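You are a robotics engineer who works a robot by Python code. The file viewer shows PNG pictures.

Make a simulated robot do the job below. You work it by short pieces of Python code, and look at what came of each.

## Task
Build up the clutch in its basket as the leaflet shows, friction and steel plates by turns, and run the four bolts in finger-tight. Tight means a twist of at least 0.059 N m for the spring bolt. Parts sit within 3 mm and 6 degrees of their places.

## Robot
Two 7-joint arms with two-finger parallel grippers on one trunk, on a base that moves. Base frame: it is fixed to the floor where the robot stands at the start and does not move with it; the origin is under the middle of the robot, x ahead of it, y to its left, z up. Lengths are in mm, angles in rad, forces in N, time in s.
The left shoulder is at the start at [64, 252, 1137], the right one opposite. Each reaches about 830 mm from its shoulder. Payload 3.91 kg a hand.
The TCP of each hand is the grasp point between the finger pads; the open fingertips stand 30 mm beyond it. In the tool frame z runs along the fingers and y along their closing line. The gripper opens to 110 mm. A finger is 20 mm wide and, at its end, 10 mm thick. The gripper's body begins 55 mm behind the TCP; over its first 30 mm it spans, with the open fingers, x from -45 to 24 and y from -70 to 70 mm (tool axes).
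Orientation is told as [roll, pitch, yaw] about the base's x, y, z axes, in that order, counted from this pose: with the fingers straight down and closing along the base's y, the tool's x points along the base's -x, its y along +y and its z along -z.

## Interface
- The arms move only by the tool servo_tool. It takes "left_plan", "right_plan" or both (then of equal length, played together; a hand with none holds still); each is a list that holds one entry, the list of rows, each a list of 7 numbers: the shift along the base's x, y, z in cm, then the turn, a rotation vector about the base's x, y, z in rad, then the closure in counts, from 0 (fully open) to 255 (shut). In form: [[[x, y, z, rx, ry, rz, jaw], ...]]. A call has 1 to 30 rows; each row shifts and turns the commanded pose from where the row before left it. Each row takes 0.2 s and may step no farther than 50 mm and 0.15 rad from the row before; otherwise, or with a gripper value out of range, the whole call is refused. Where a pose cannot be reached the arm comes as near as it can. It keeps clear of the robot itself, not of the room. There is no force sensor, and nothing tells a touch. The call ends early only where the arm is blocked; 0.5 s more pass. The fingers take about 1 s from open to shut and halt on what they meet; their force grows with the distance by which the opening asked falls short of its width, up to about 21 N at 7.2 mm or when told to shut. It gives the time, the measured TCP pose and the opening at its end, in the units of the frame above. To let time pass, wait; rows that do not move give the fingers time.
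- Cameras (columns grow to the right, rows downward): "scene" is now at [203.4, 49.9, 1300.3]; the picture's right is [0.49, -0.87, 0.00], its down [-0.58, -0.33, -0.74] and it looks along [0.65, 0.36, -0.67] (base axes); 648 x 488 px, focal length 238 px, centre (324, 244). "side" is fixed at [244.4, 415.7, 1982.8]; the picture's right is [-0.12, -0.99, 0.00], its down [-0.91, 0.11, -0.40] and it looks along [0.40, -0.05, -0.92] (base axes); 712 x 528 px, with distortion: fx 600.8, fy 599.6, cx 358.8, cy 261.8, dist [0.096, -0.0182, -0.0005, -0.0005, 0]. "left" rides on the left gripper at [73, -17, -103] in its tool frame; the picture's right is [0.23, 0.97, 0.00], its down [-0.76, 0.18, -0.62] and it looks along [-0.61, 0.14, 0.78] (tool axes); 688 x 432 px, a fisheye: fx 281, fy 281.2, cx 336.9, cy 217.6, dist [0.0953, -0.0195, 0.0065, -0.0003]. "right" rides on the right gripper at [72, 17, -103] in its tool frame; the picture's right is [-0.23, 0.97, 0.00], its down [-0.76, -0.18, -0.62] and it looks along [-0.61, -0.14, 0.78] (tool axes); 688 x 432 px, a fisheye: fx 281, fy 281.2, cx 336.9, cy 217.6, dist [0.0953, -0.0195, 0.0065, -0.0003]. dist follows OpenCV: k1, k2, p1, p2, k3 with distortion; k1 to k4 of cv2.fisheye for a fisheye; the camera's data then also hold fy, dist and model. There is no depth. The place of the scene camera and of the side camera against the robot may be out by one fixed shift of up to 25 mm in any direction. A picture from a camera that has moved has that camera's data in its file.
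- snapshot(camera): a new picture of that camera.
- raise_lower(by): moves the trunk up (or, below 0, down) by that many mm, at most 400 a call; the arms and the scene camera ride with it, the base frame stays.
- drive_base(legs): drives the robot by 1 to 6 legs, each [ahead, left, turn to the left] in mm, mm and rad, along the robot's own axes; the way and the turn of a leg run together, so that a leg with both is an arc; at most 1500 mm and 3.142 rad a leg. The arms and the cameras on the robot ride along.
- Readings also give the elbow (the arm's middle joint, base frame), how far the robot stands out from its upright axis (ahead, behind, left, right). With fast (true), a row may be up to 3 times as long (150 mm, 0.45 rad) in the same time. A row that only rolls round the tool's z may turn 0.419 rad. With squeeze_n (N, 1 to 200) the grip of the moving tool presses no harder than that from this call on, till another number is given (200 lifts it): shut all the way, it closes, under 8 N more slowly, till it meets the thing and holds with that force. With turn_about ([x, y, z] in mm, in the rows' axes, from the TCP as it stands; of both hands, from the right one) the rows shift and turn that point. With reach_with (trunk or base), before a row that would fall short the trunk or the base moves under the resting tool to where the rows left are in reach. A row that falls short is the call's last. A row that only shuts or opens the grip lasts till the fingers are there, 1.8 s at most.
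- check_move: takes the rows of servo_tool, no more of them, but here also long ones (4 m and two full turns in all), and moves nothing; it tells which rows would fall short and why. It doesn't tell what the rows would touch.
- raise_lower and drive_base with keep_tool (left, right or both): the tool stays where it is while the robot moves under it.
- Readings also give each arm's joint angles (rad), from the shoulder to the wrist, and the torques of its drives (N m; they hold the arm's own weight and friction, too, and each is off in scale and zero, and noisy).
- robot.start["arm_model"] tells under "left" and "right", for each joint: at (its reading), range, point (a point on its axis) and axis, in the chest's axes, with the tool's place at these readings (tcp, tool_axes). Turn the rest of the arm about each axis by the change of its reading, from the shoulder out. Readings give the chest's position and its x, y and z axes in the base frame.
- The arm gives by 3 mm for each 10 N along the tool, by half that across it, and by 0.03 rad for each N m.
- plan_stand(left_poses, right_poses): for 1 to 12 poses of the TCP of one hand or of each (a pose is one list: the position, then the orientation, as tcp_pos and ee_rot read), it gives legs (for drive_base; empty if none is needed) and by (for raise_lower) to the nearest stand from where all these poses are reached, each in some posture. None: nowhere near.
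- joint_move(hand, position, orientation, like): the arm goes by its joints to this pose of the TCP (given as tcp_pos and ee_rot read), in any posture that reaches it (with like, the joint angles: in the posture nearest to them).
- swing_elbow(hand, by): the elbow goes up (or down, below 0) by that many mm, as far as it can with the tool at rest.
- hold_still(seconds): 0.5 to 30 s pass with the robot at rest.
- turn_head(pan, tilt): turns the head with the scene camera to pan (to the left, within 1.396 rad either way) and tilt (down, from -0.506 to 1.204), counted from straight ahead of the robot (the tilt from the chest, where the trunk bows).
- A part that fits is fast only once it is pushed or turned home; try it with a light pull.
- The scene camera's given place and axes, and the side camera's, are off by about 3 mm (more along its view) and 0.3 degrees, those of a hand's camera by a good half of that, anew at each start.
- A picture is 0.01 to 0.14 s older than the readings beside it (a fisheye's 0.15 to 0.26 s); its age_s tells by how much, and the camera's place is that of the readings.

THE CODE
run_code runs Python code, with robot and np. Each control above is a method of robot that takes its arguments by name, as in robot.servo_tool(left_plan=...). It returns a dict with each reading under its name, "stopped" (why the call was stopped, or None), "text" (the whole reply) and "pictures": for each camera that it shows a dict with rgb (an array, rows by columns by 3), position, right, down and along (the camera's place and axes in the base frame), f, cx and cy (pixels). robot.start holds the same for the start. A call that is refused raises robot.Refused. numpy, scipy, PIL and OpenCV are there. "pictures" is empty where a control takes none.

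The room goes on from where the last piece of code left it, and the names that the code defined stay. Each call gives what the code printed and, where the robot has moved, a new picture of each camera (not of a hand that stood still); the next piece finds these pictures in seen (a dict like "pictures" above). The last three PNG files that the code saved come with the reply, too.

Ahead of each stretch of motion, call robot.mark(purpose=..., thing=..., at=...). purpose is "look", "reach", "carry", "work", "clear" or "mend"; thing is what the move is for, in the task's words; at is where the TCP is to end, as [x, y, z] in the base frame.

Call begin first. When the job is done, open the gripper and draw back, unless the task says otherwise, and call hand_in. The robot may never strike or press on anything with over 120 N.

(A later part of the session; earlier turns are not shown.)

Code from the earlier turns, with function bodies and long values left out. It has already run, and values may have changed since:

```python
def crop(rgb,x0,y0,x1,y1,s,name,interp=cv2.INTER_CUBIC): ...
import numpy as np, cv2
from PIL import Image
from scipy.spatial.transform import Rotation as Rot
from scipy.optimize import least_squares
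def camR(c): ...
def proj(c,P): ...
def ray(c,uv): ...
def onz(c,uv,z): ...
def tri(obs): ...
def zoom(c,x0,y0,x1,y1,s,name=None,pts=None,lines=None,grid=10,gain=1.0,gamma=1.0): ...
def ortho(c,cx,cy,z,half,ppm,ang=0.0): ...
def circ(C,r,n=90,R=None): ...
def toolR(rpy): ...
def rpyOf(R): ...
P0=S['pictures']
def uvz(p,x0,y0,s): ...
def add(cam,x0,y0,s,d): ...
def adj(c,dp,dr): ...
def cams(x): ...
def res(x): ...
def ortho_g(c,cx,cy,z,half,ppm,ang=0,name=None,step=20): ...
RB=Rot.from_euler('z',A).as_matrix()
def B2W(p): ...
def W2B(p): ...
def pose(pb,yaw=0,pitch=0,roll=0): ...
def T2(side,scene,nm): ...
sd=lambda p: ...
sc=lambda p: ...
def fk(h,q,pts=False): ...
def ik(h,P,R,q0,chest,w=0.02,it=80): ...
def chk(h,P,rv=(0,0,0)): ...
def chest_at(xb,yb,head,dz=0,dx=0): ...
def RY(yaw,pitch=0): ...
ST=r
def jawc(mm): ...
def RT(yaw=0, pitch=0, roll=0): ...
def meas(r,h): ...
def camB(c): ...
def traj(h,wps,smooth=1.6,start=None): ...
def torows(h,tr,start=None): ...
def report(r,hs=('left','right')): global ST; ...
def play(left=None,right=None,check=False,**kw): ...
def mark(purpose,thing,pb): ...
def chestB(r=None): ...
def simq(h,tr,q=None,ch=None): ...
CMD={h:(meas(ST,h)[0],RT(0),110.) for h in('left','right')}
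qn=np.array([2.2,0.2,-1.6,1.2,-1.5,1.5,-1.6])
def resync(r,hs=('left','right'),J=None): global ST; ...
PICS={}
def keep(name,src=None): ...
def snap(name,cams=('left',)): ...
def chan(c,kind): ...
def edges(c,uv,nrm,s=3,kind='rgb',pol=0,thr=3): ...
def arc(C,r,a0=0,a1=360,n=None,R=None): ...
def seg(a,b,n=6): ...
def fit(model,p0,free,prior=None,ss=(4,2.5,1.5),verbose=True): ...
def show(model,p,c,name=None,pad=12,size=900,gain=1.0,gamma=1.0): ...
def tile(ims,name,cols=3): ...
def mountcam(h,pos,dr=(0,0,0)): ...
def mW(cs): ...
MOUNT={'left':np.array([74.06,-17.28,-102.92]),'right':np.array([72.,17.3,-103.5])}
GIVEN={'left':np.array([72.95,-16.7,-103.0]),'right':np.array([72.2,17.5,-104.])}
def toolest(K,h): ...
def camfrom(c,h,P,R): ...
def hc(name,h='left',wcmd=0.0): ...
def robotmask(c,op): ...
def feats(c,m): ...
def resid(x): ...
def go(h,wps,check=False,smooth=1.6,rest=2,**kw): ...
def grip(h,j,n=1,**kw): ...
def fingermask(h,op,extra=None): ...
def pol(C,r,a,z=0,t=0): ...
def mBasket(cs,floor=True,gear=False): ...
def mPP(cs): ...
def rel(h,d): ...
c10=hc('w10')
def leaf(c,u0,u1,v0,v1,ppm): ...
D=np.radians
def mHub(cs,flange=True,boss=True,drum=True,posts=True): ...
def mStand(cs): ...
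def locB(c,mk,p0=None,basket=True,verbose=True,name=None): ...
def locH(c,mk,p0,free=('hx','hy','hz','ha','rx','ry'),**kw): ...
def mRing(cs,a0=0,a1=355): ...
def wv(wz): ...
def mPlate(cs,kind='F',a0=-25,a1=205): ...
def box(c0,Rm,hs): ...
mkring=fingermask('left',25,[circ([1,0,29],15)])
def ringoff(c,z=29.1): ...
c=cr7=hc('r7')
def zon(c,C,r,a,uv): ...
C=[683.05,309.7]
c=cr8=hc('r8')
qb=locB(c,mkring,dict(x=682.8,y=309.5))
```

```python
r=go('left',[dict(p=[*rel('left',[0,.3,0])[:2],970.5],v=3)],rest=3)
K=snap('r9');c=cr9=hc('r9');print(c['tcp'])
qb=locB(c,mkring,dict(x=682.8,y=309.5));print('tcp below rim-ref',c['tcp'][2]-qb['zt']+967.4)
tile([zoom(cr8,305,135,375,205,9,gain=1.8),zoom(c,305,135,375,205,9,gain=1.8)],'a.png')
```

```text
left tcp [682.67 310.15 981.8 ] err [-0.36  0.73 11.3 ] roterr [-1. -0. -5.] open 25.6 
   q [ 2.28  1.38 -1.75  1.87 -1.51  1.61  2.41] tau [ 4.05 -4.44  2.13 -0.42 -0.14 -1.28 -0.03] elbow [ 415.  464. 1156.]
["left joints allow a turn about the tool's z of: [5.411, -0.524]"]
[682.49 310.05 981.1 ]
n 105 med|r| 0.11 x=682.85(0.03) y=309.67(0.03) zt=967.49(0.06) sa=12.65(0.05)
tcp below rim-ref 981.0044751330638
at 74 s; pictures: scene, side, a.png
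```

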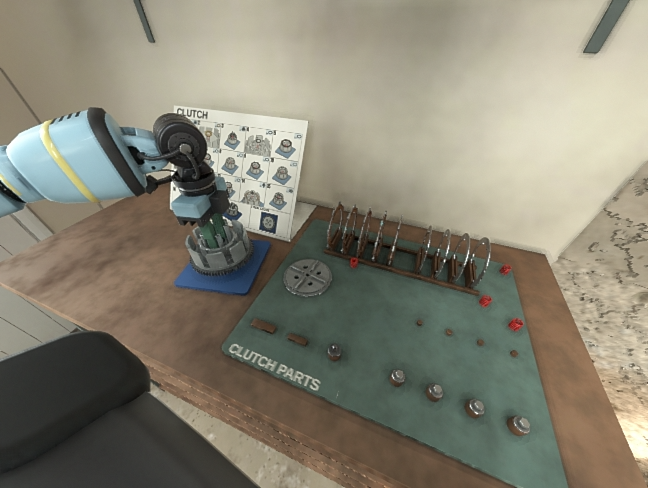

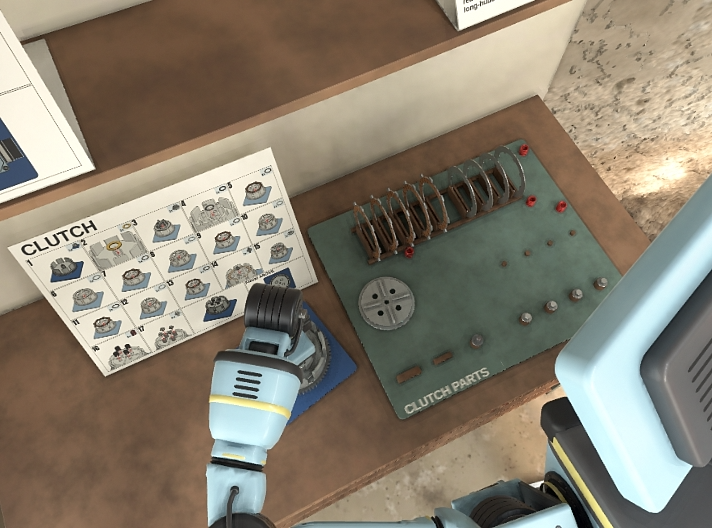

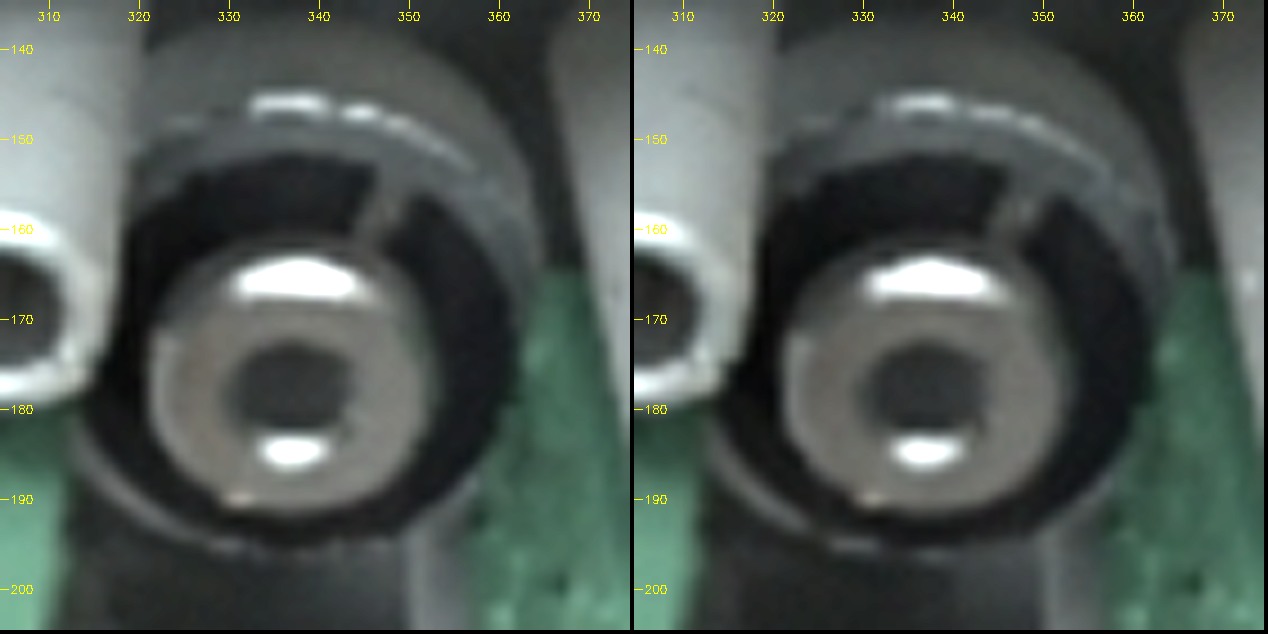

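```python
def Rpick(el=45,flip=False):
    R=RT(0,-D(90-el));return R@np.diag([-1,-1,1.]) if flip else R
def Rhand(az,flip=False):
    z=np.array([np.cos(D(az)),np.sin(D(az)),0]);y=np.array([0,0,1.]);R=np.c_[np.cross(y,z),y,z];return R@np.diag([-1,-1,1.]) if flip else R
print(Rpick()[:,2],Rpick()[:,0])
print(W2B([*ST['robot x, y, heading'][:2],0]))
qr=np.array(ST['right_joint angles'])
for head in(0,0.12):
  ch=chest_at(188,-80,head);ch=(W2B(ch[0]),RB.T@ch[1]);print('head',head)
  for flip in(False,True):
    q=np.array([2.0,.3,-1.4,1.2,-1.3,1.2,-1.5 if not flip else 1.5])
    for nm,p,R in[('F1',np.array([835.7,87.3,951])-70*Rpick()[:,2],Rpick(45,flip)),('S4',np.array([835.7,-232,951])-70*Rpick()[:,2],Rpick(45,flip))]+[('H%d'%az,np.array([670,140,1020])-70*Rhand(az)[:,2],Rhand(az,flip)) for az in(35,58,80)]:
        qq,e,er,el=ik('right',p,R,q,ch);print('  ',flip,nm,qq,round(e,1),round(er,3),el)
  for nm,p,yaw in[('LH',[670,140,1060],58),('LB',[683,311,990],13)]:
        qq,e,er,el=ik('left',p,RT(D(yaw)),qn,ch);print('  ',nm,qq,round(e,1),round(er,3),el)
tile([zoom(P0['scene'],165,120,225,200,9,gain=1.3),zoom(P0['scene'],445,140,505,220,9,gain=1.3),zoom(P0['left'],0,205,70,285,9,gain=1.3)],'a.png')
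```

```text
[ 0.71  0.   -0.71] [-0.71  0.   -0.71]
[187.74 -79.97   0.  ]
head 0
   False F1 [ 2.21 -0.31 -1.81  1.08 -2.09  1.29 -1.6 ] 0.0 0.0 [ 558.41 -203.12 1181.24]
   False S4 [ 2.17  0.66 -1.74  1.94 -2.29  1.27 -1.7 ] 0.0 0.0 [ 532.94 -514.55 1170.19]
   False H35 [ 2.57 -0.37 -2.25  1.99 -2.83  1.52  0.99] 39.9 0.165 [ 523.06 -191.15 1274.85]
   False H58 [ 0.77 -0.14 -0.77  2.01 -2.79  0.76 -1.71] 0.0 0.0 [ 373.   -266.49  832.24]
   False H80 [ 1.51  0.32 -1.32  1.8  -1.92  0.17 -1.7 ] 0.0 0.0 [ 539.11 -409.8   980.52]
   True F1 [ 2.19 -0.31 -1.8   1.08 -2.11  1.3   1.54] 0.0 0.0 [ 559.13 -203.82 1178.24]
   True S4 [ 2.14  0.67 -1.7   1.94 -2.3   1.3   1.42] 0.0 0.0 [ 533.17 -515.68 1160.66]
   True H35 [ 1.77  0.02 -1.74  2.13 -2.83  1.47  2.97] 118.9 0.638 [ 574.1  -310.71 1044.21]
   True H58 [ 0.74 -0.18 -0.74  2.01 -2.77  0.78  1.36] 0.0 0.0 [ 361.51 -254.51  830.85]
   True H80 [ 1.44  0.29 -1.22  1.8  -1.86  0.25  1.32] 0.0 0.0 [ 528.75 -403.07  960.19]
   LH [ 2.32  0.81 -1.59  1.86 -1.33  1.69 -1.07] 0.0 0.0 [ 495.55  390.75 1205.82]
   LB [ 2.16  1.15 -1.6   1.76 -1.51  1.64 -2.3 ] 0.0 0.0 [ 415.08  462.46 1156.48]
head 0.12
   False F1 [ 2.24 -0.15 -1.85  1.26 -2.08  1.34 -1.48] 0.0 0.0 [ 592.3  -209.35 1195.48]
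   False S4 [ 2.15  0.85 -1.71  2.07 -2.32  1.35 -1.68] 0.0 0.0 [ 551.45 -522.75 1159.58]
   False H35 [ 2.6  -0.36 -2.31  2.08 -2.83  1.6   1.03] 15.0 0.079 [ 533.44 -154.7  1281.21]
   False H58 [ 0.69 -0.12 -0.66  2.12 -2.83  0.81 -1.75] 0.0 0.0 [ 370.51 -253.51  822.22]
   False H80 [ 1.3   0.4  -1.07  1.92 -2.07  0.34 -1.67] 0.0 0.0 [ 539.21 -400.21  935.63]
   True F1 [ 2.23 -0.14 -1.83  1.26 -2.1   1.35  1.65] 0.0 0.0 [ 593.41 -210.38 1191.44]
   True S4 [ 2.11  0.85 -1.66  2.07 -2.33  1.37  1.44] 0.0 0.0 [ 551.55 -523.36 1151.54]
   True H35 [ 1.8   0.13 -1.76  2.22 -2.83  1.57  2.97] 119.5 0.665 [ 606.26 -297.55 1053.43]
   True H58 [ 0.65 -0.17 -0.63  2.12 -2.81  0.83  1.32] 0.0 0.0 [ 358.7  -241.52  822.1 ]
   True H80 [ 1.22  0.36 -0.98  1.92 -2.02  0.42  1.35] 0.0 0.0 [ 525.21 -388.66  915.35]
   LH [ 2.32  0.63 -1.61  1.73 -1.33  1.66 -1.14] 0.0 0.0 [ 477.49  378.82 1215.83]
   LB [ 2.17  0.94 -1.63  1.64 -1.49  1.61 -2.34] 0.0 0.0 [ 409.26  452.83 1164.89]
at 74 s; pictures: a.png
```

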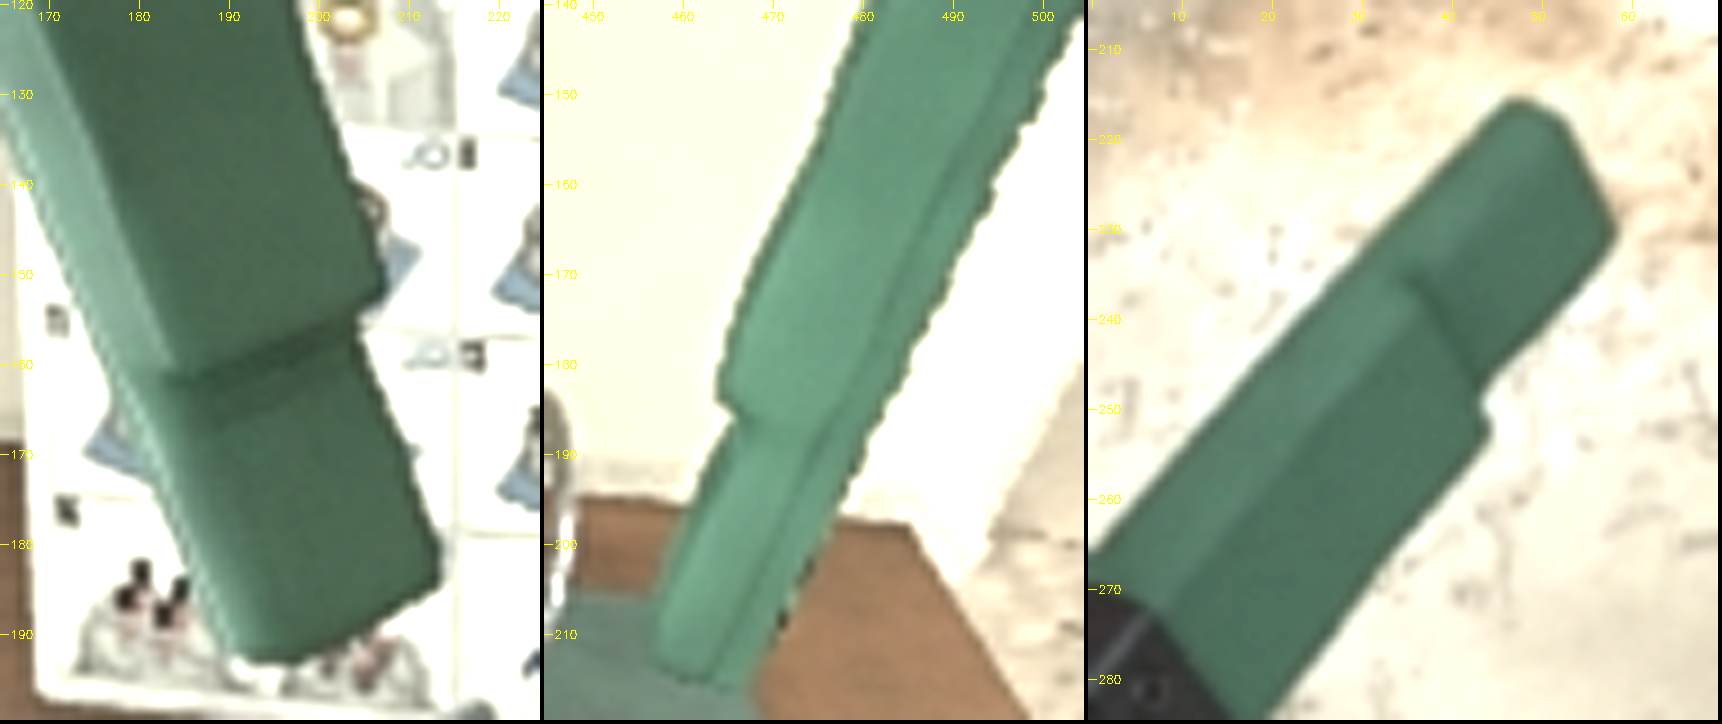

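```python
def RX(a): return Rot.from_euler('x',D(a)).as_matrix()
def Hposes(H,az,phi,yawL):
    T=RX(-phi);Rr=T@Rhand(az);Rl=T@RT(D(yawL));H=np.array(H,float)
    return (H-70*Rr[:,2],Rr),(H-27*Rl[:,2],Rl)
for head in(0.05,0.12):
  ch=chest_at(188,-80,head);ch=(W2B(ch[0]),RB.T@ch[1]);print('head',head)
  for H,az,phi in[([700,80,1060],55,45),([710,90,1050],62,40),([690,70,1040],65,35),([720,60,1070],55,50)]:
    (pr_,Rr),(pl_,Rl)=Hposes(H,az,phi,az+180)
    qq,e,er,el=ik('right',pr_,Rr,np.array([2.2,0,-1.8,1.3,-2.1,1.3,-1.5]),ch);print(H,az,phi,'\n  R',qq,round(e,1),round(er,3),el,'wrist',pr_-190*Rr[:,2])
    qq,e,er,el=ik('left',pl_,Rl,np.array([2.2,1,-1.6,1.7,-1.5,1.6,1.5]),ch);print('  L',qq,round(e,1),round(er,3),el,'wrist',pl_-190*Rl[:,2])
```

```text
head 0.05
[700, 80, 1060] 55 45 
  R [ 2.21  0.28 -1.5   2.02 -2.24  1.15 -0.9 ] 0.0 0.0 [ 592.6  -375.87 1194.16] wrist [ 550.87  -70.6  1210.6 ]
  L [ 2.06  0.88 -1.37  1.7  -0.97  1.23  1.7 ] 0.0 0.0 [ 464.57  421.79 1147.33] wrist [ 700.    233.44 1213.44]
[710, 90, 1050] 62 40 
  R [ 2.11  0.33 -1.46  1.95 -2.17  0.98 -1.03] 0.0 0.0 [ 593.63 -392.6  1164.74] wrist [ 587.94  -85.86 1197.56]
  L [ 2.08  0.85 -1.4   1.65 -1.02  1.29  1.82] 0.0 0.0 [ 471.5   415.06 1153.34] wrist [ 710.    229.48 1216.23]
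[690, 70, 1040] 65 35 
  R [ 2.    0.44 -1.41  2.07 -2.22  0.92 -1.03] 0.0 0.0 [ 585.84 -428.36 1131.1 ] wrist [ 580.12 -123.03 1175.16]
  L [ 2.11  0.82 -1.43  1.75 -1.1   1.28  2.  ] 0.0 0.0 [ 476.62  409.62 1158.99] wrist [ 690.    194.47 1217.76]
[720, 60, 1070] 55 50 
  R [ 2.25  0.3  -1.49  1.96 -2.11  1.16 -1.04] 0.0 0.0 [ 588.65 -383.91 1207.93] wrist [ 570.87  -76.9  1233.15]
  L [ 2.03  0.81 -1.34  1.61 -0.92  1.2   1.65] 0.0 0.0 [ 479.56  407.62 1141.95] wrist [ 720.    226.23 1209.48]
head 0.12
[700, 80, 1060] 55 45 
  R [ 2.22  0.36 -1.51  2.08 -2.24  1.18 -0.85] 0.0 0.0 [ 609.02 -373.28 1196.17] wrist [ 550.87  -70.6  1210.6 ]
  L [ 2.06  0.76 -1.37  1.62 -0.97  1.25  1.67] 0.0 0.0 [ 458.39  413.88 1147.55] wrist [ 700.    233.44 1213.44]
[710, 90, 1050] 62 40 
  R [ 2.12  0.41 -1.47  2.02 -2.19  1.   -0.97] 0.0 0.0 [ 609.63 -392.09 1166.71] wrist [ 587.94  -85.86 1197.56]
  L [ 2.08  0.73 -1.4   1.57 -1.02  1.3   1.79] 0.0 0.0 [ 465.04  406.72 1154.13] wrist [ 710.    229.48 1216.23]
[690, 70, 1040] 65 35 
  R [ 1.99  0.52 -1.39  2.14 -2.25  0.96 -0.99] 0.0 0.0 [ 601.52 -427.04 1127.04] wrist [ 580.12 -123.03 1175.16]
  L [ 2.11  0.71 -1.43  1.67 -1.1   1.29  1.97] 0.0 0.0 [ 468.97  402.02 1159.95] wrist [ 690.    194.47 1217.76]
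[720, 60, 1070] 55 50 
  R [ 2.26  0.38 -1.5   2.02 -2.12  1.2  -1.  ] 0.0 0.0 [ 604.63 -382.73 1209.92] wrist [ 570.87  -76.9  1233.15]
  L [ 2.03  0.7  -1.34  1.53 -0.92  1.22  1.62] 0.0 0.0 [ 473.03  398.63 1141.98] wrist [ 720.    226.23 1209.48]
at 74 s; pictures: none, as the robot has not moved
```

```python
mark('clear','snap ring',[683,310,1035])
t=traj('left',[dict(p=[682.9,309.8,981.5],t=2),dict(j=31,t=1.5),dict(t=.7),dict(p=[682.9,309.8,1005],v=14),dict(p=[682.9,309.8,1040],v=25,j=50)],1.2)
play(left=t+[t[-1]]*2)
K=snap('r10');c=cr10=hc('r10');zoom(c,290,95,390,185,11,'a.png',gain=1.5)
mark('reach','friction plate',[786,87,1000])
r=robot.drive_base(legs=[[0.,0.,0.23]],keep_tool='left');print(r['robot x, y, heading'],r['stopped'])
resync(r,['right']);report(r)
```

```text
left tcp [ 682.79  309.58 1040.2 ] err [-0.11 -0.22  0.2 ] roterr [-3. -1. -5.] open 50.2 
   q [ 2.35  1.36 -1.66  1.83 -1.45  1.77  2.42] tau [11.42 -4.41  8.17 -0.5  -0.01  0.07 -0.04] elbow [ 425.  463. 1166.]
["left joints allow a turn about the tool's z of: [5.411, -0.524]"]
[203.3, -19.2, 0.419] None
left tcp [ 683.37  310.01 1042.2 ] err [0.47 0.21 2.2 ] roterr [ 0.  0. -3.] open 50.2 
   q [ 2.33  0.96 -1.71  1.61 -1.4   1.66  2.35] tau [17.36 -4.07  8.58 -1.11  0.06  0.16  0.  ] elbow [ 406.  446. 1199.]
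right tcp [ 700.08 -421.61 1121.4 ] err [0. 0. 0.] roterr [0. 0. 0.] open 109.9 
   q [ 2.47  1.09 -1.63  1.69 -1.33  1.87 -2.36] tau [17.74 -5.88 13.09 -1.61  0.19 -0.1  -0.07] elbow [ 460. -592. 1213.]
at 79 s; pictures: scene, right, left, side, a.png
```

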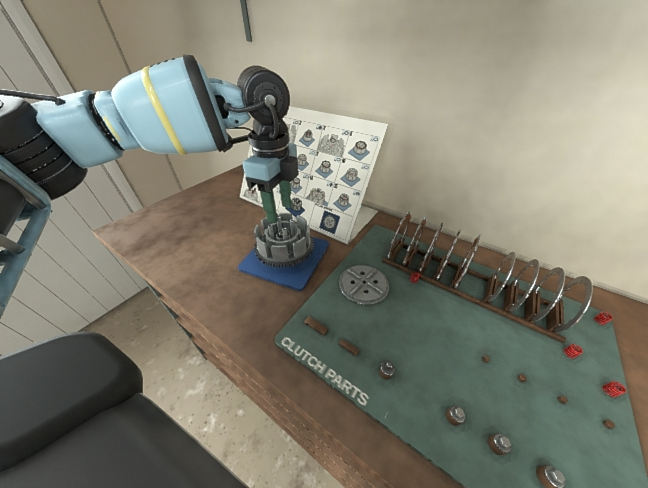

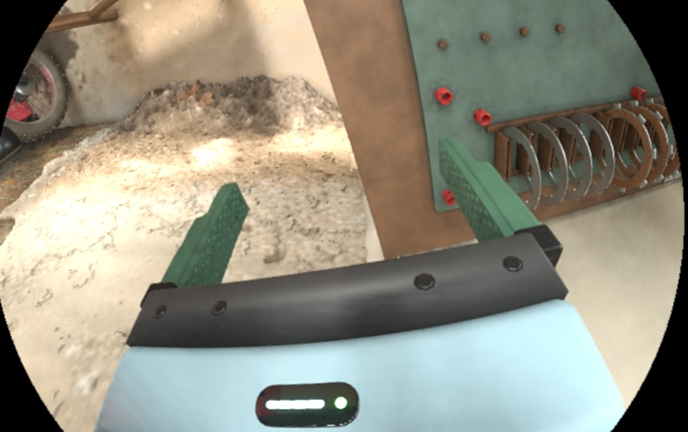

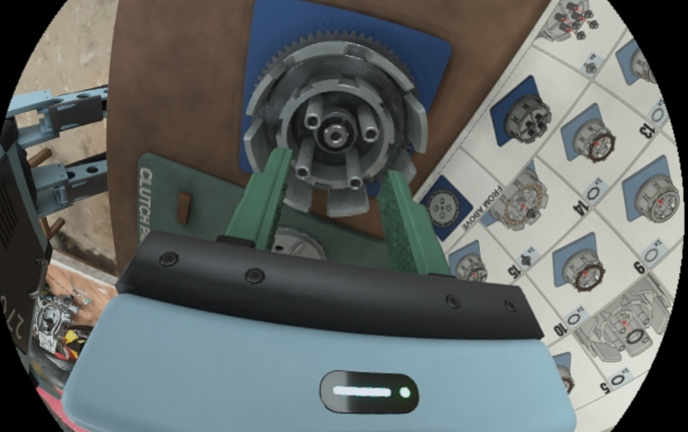

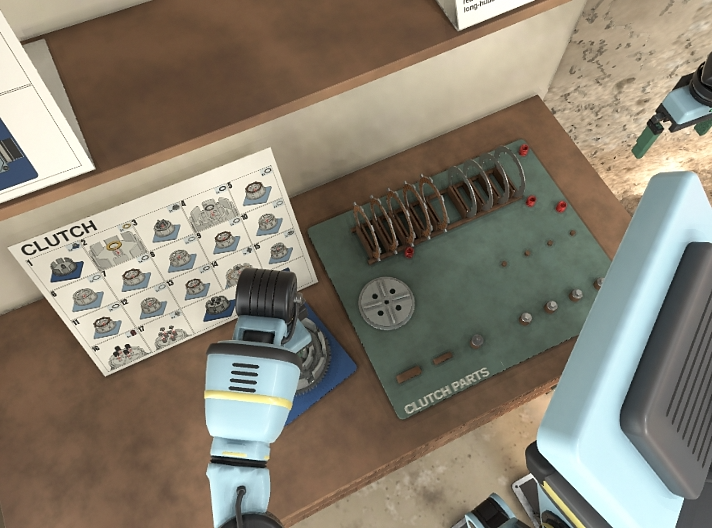

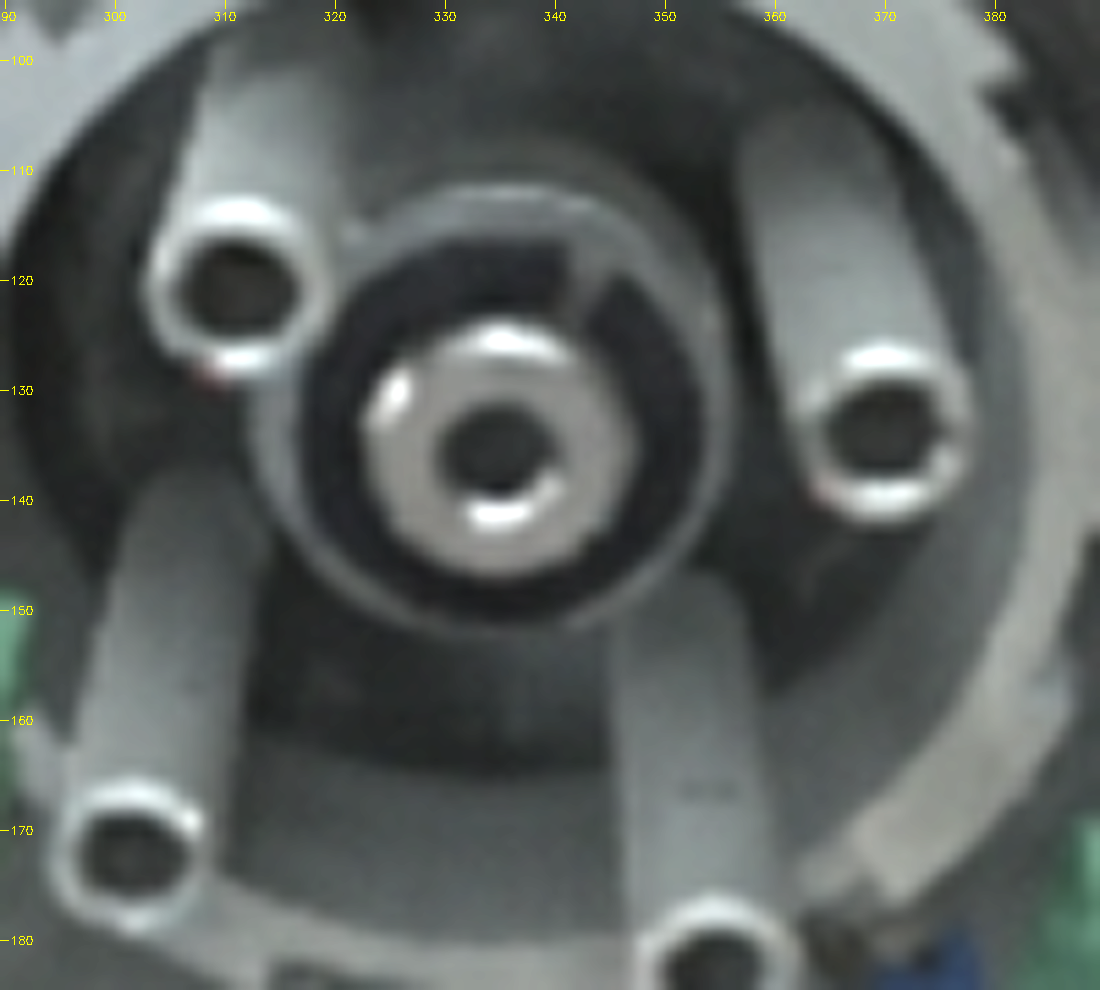

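```python
K=keep('q0');K['meas']={h:meas(ST,h) for h in CMD};K['open']={h:ST[h+'_opening'] for h in CMD}
cR=K['right']
tile([zoom(cR,210,170,270,230,10),zoom(cR,420,125,480,185,10)],'a.png')
Image.fromarray(leaf(hc('q0'),0,260,130,290,5)).save('b.png')
zoom(cR,480,85,688,220,7,'c.png')
FC=np.array([835.7,87.3,951.])
Rp=Rpick(45);zp=Rp[:,2]
w=[dict(p=[700,-100,1095],R=Rpick(55),j=40),dict(p=FC-135*zp,R=Rp,j=22),dict(p=FC-100*zp,v=20)]
tr=traj('right',w);play(right=tr,check=True);print(simq('right',tr)[::2])
```

```text
16 rows: every row is in reach
[[   2.47    1.08   -1.62    1.72   -1.34    1.84   -2.32    0.      0.    463.81 -588.76 1214.18]
 [   2.45    0.98   -1.61    1.87   -1.4     1.71   -2.1     0.      0.    486.26 -567.89 1222.92]
 [   2.44    0.82   -1.61    1.97   -1.53    1.6    -1.87    0.      0.    519.31 -528.06 1236.12]
 [   2.44    0.62   -1.63    2.     -1.68    1.55   -1.66    0.      0.    552.7  -468.51 1249.81]
 [   2.42    0.38   -1.66    1.93   -1.84    1.53   -1.5     0.      0.    576.83 -393.38 1256.86]
 [   2.38    0.14   -1.71    1.72   -1.94    1.51   -1.44    0.      0.    587.38 -314.03 1247.31]
 [   2.33   -0.09   -1.75    1.45   -2.03    1.46   -1.45    0.      0.    580.73 -236.29 1228.36]
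 [   2.27   -0.16   -1.79    1.31   -2.07    1.4    -1.48    0.      0.    578.5  -213.81 1208.42]]
at 79 s; pictures: scene, side, a.png, b.png, c.png
```

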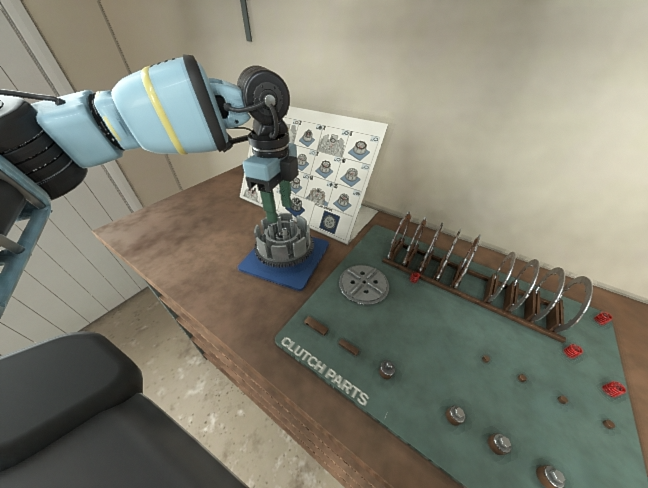

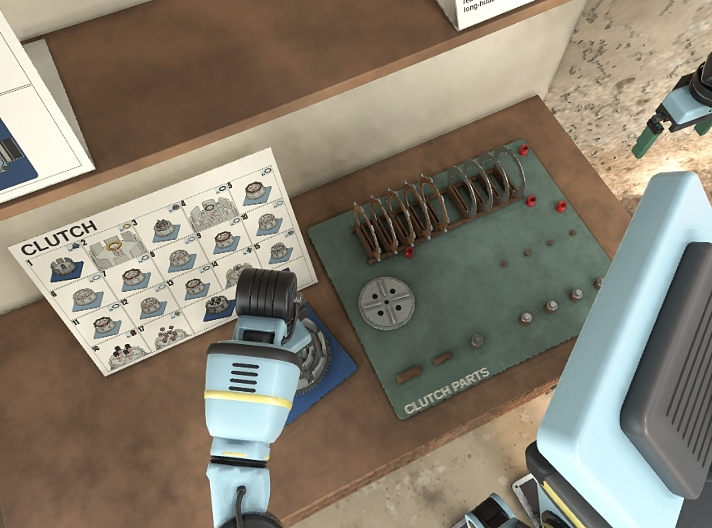

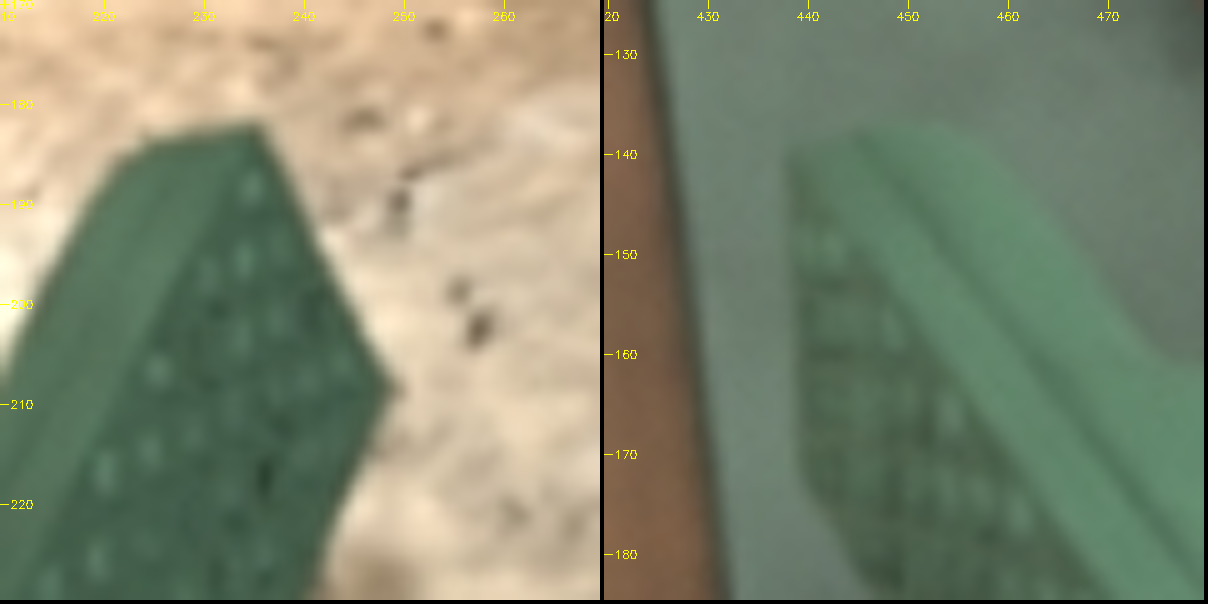

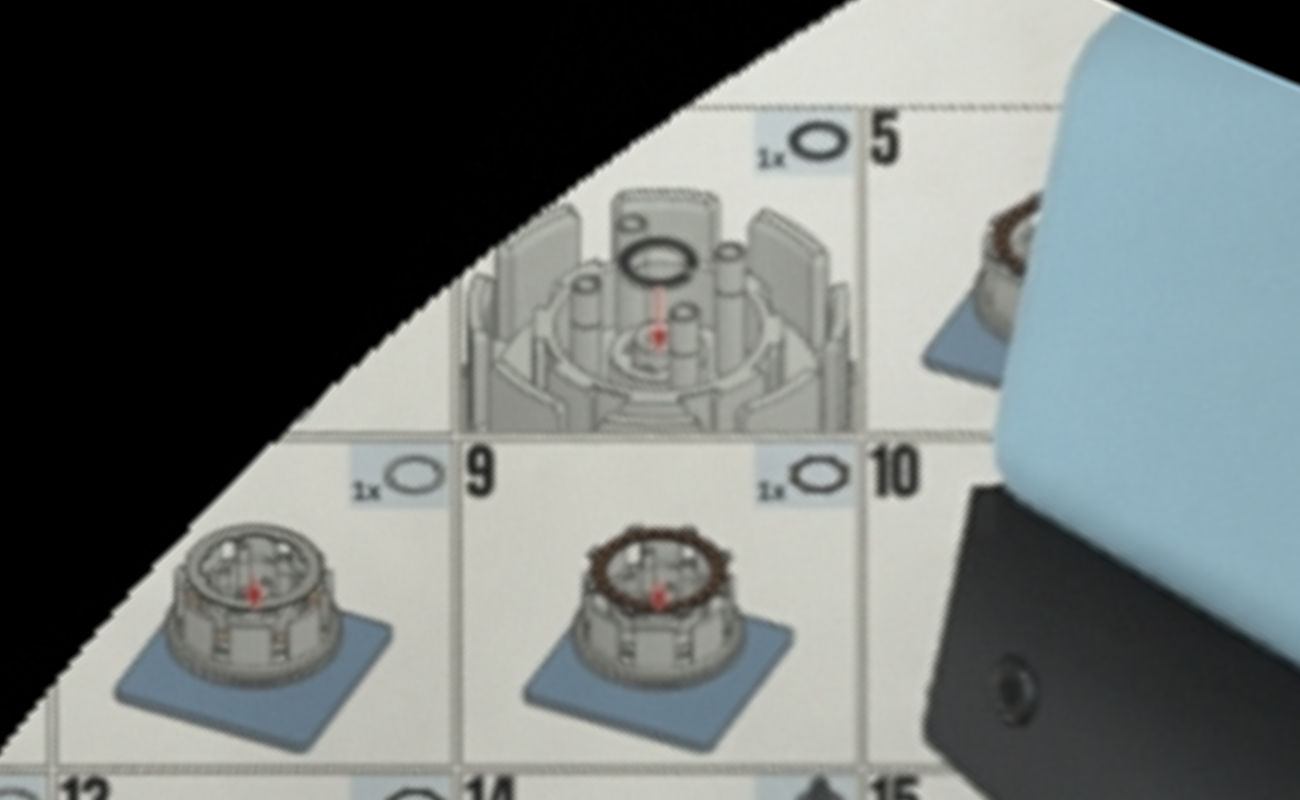

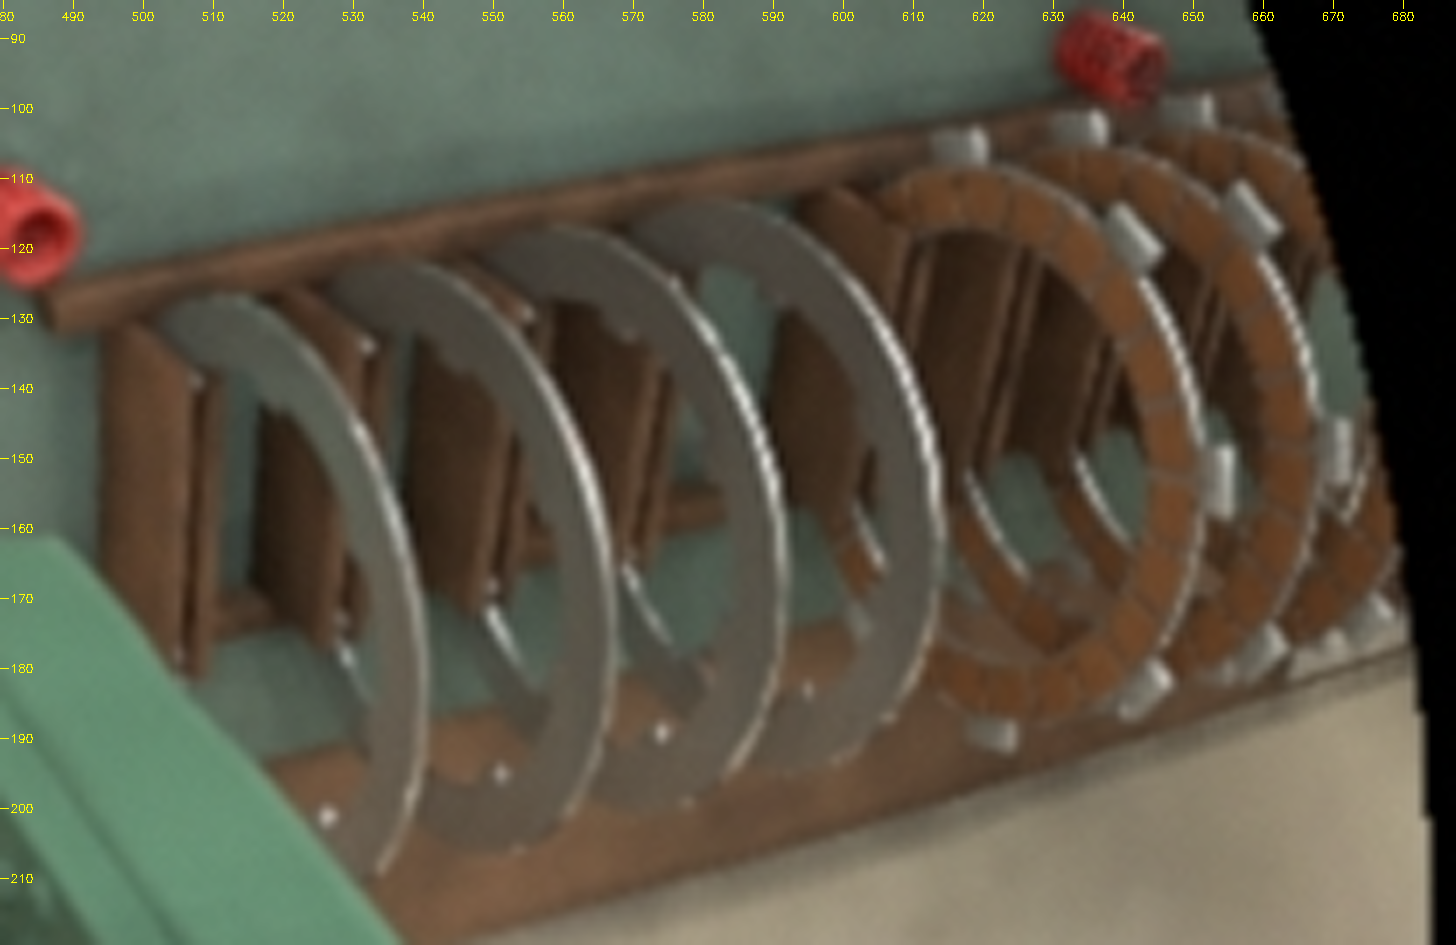

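```python
fo=[((10,-54.95,30),(235.6,181.8)),((-10,-54.95,30),(249.5,208.3)),((10,54.95,30),(437.7,139.5)),((-10,54.95,30),(438.8,172))]
o=least_squares(lambda x:(proj(mountcam('right',x[:3]),[np.array(f[0])*[x[3],1,1] for f in fo])-[f[1] for f in fo]).ravel(),[72,17,-103,1]);print(o.x,o.fun)
MOUNT['right']=o.x[:3].copy()
g=[]
for n in PICS:
    K=PICS[n]
    if 'right' in K and 'meas' in K: p,R=K['meas']['right'];g.append(R.T@(K['right']['position']-p))
print(g)
g=[]
for n in PICS:
    K=PICS[n]
    if 'left' in K and 'meas' in K: p,R=K['meas']['left'];g.append(R.T@(K['left']['position']-p))
print(np.mean(g,0),np.std(g,0),len(g))
mark('reach','friction plate',FC-70*zp)
r=go('right',w,rest=3)
K=snap('f1a',('right',));c=hc('f1a','right');print(c['tcp'])
zoom(c,230,40,460,260,5,'a.png',gain=1.2)
```

```text
[  72.79   17.53 -100.19    0.96] [ 0.24  0.06 -0.13  0.47 -0.12 -0.14  0.04 -0.34]
[array([  73.02,   17.63, -103.73]), array([  73.02,   17.63, -103.73]), array([  73.19,   16.73, -103.13])]
[  72.72  -16.67 -102.63] [0.74 0.71 1.01] 29
right tcp [ 763.47   86.37 1021.4 ] err [-1.52 -0.93 -0.31] roterr [-1.  1.  2.] open 22.5 
   q [ 2.26 -0.16 -1.8   1.3  -2.08  1.38 -1.49] tau [23.99  1.38 11.83 -1.89 -0.26 -0.02 -0.06] elbow [ 581. -215. 1209.]
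["right joints allow a turn about the tool's z of: [4.887, -1.047]"]
[ 763.7    86.05 1021.19]
at 83 s; pictures: scene, right, side, a.png
```

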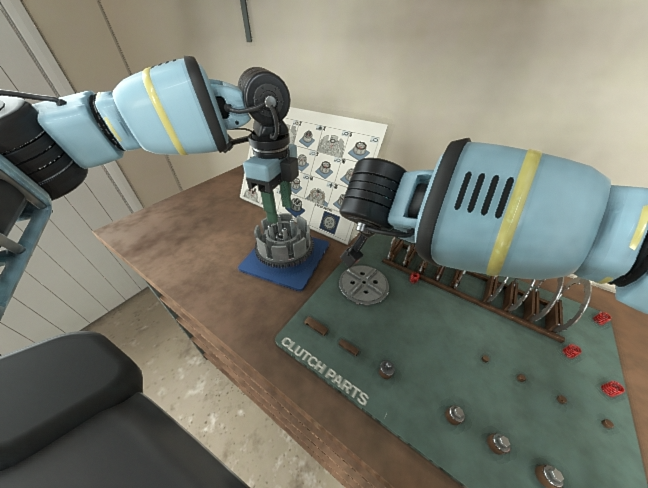

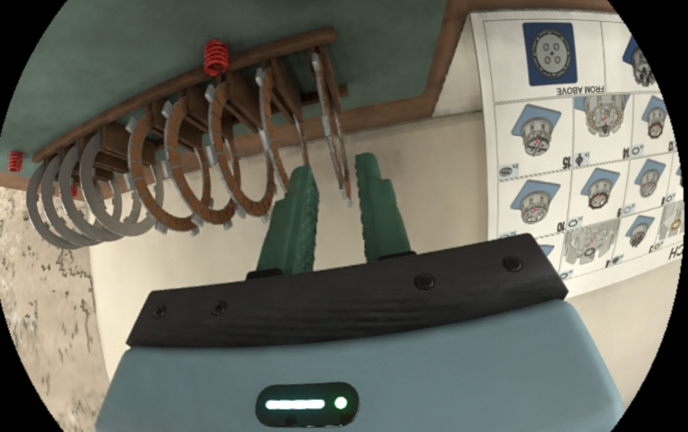

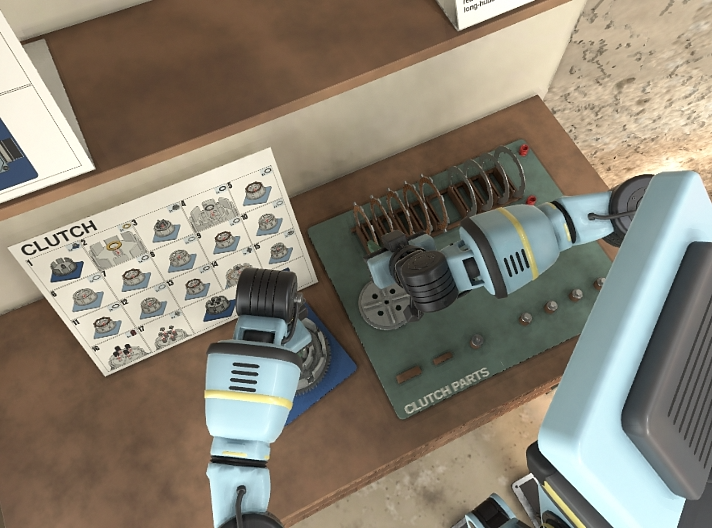

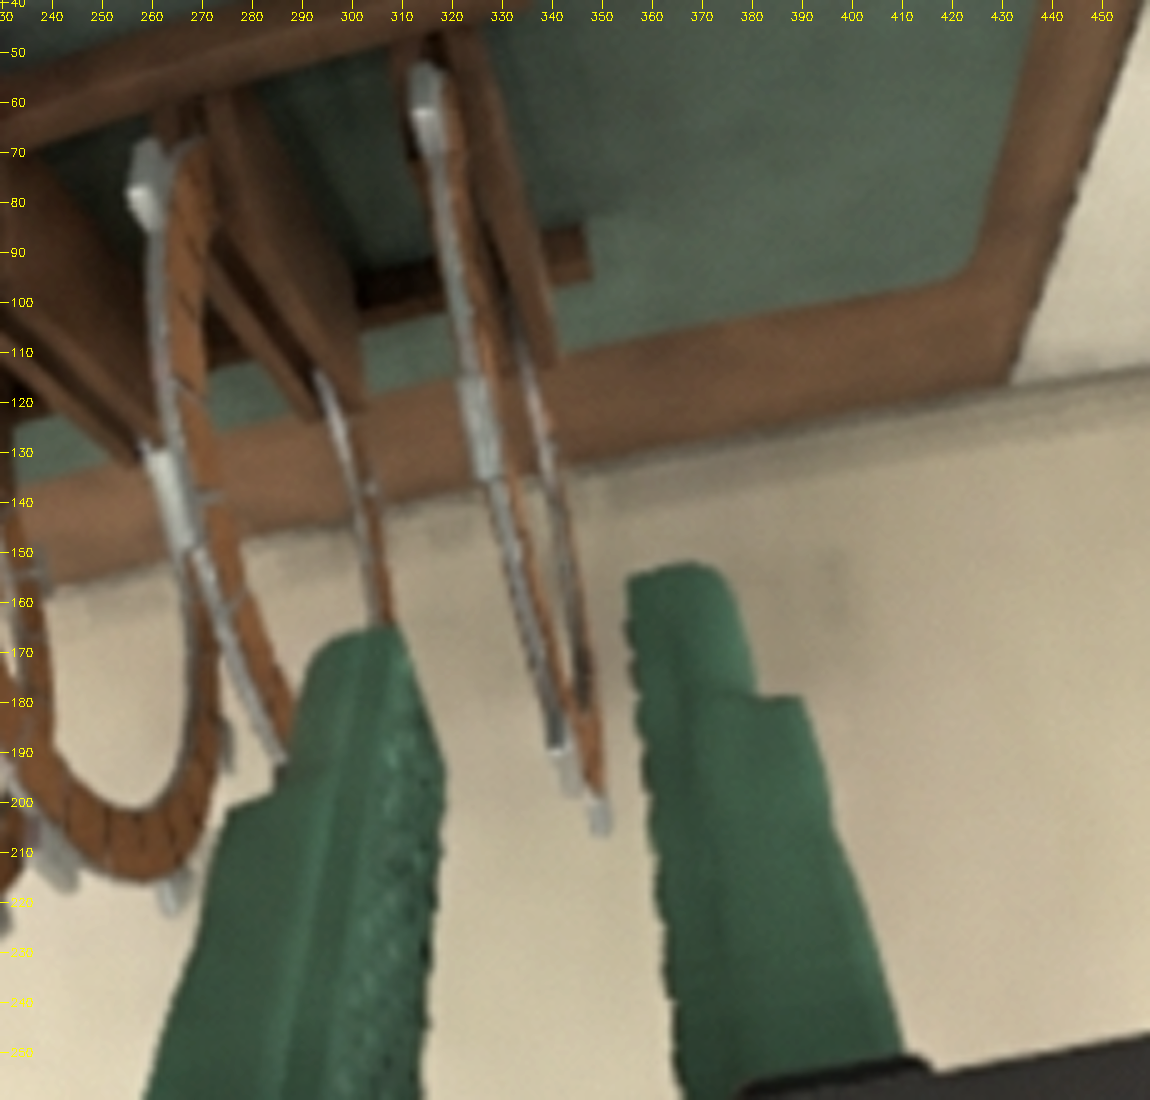

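```python
GIVEN['right']=np.array([73.,17.2,-103.4]);GIVEN['left']=np.array([72.72,-16.67,-102.63])
c=cf1=hc('f1a','right');mkR=fingermask('right',22.5)
def onx(c,uv,x):
    d=ray(c,uv)[0];return c['position']+d*((x-c['position'][0])/d[0])
print(onx(c,(325.3,125),780.3),onx(c,(314.5,57),780.3),onx(c,(343,194),812.7),onx(c,(349.5,205),858.7));print(onx(c,(263.5,139.5),780.3))
def mFace(cs,kind='RB',a0=-10,a1=190):
    def m(p):
        L=[]
        for i,(c,mk) in enumerate(cs):
            Rr=Rot.from_rotvec(np.radians([p.get('rx',0),0,p.get('rz',0)])).as_matrix()@np.array([[1,0,0],[0,0,-1],[0,1,0.]])
            s=np.sign(c['position'][1]-p['y']);O=np.array([p['x'],p['y']+s*p['t']/2,p['z']]);o=dict(mask=mk,thr=3,kind=kind)
            L+=[(c,arc(O,p['ro'],a0,a1,46,Rr),o),(c,arc(O,p['ri'],a0+10,a1-10,40,Rr),o)]
        return L
    return m
Ls=[];RES={}
for k,y in enumerate([51.5,16,-19.5,-55]):
    q=fit(mFace([(c,mkR)]),dict(x=835.7,y=y,z=951,t=3,ro=53.4,ri=43),['x','y','z'],ss=(3,2,1.5));RES['F%d'%(k+2)]=q;Ls+=[proj(c,l[1]) for l in mFace([(c,mkR)])(q)]
cq=hc('q0','right');mkR110=fingermask('right',110)
L2=[]
for k,y in enumerate([-117,-152,-187,-222]):
    q=dict(x=835.7,y=y,z=947,t=1.6,ro=53.7,ri=42);RES['S%d'%(k+1)]=q;Ls+=[proj(c,l[1]) for l in mFace([(c,mkR)])(q)];L2+=[proj(cq,l[1]) for l in mFace([(cq,mkR110)])(q)]
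zoom(c,15,50,300,260,5,'a.png',lines=Ls,gain=1.2)
zoom(cq,480,85,688,220,7,'b.png',lines=L2+[proj(cq,l[1]) for l in mFace([(cq,mkR110)])(RES['F5'])])
```

```text
[780.3   85.55 972.66] [780.3   85.9  926.26] [ 812.7   85.3 1005.2] [ 858.7    84.08 1005.17]
[780.3   49.64 972.3 ]
n 30 med|r| 0.08 x=18775.03(7571.39) y=-6107.80(2590.30) z=-8500.27(3950.28)
n 30 med|r| 0.57 x=832.19(1.01) y=18.18(0.47) z=953.53(0.30)
n 69 med|r| 0.27 x=836.83(0.51) y=-23.61(0.36) z=949.29(0.12)
n 56 med|r| 0.35 x=828.47(0.52) y=-51.15(0.51) z=952.48(0.17)
at 83 s; pictures: a.png, b.png
```

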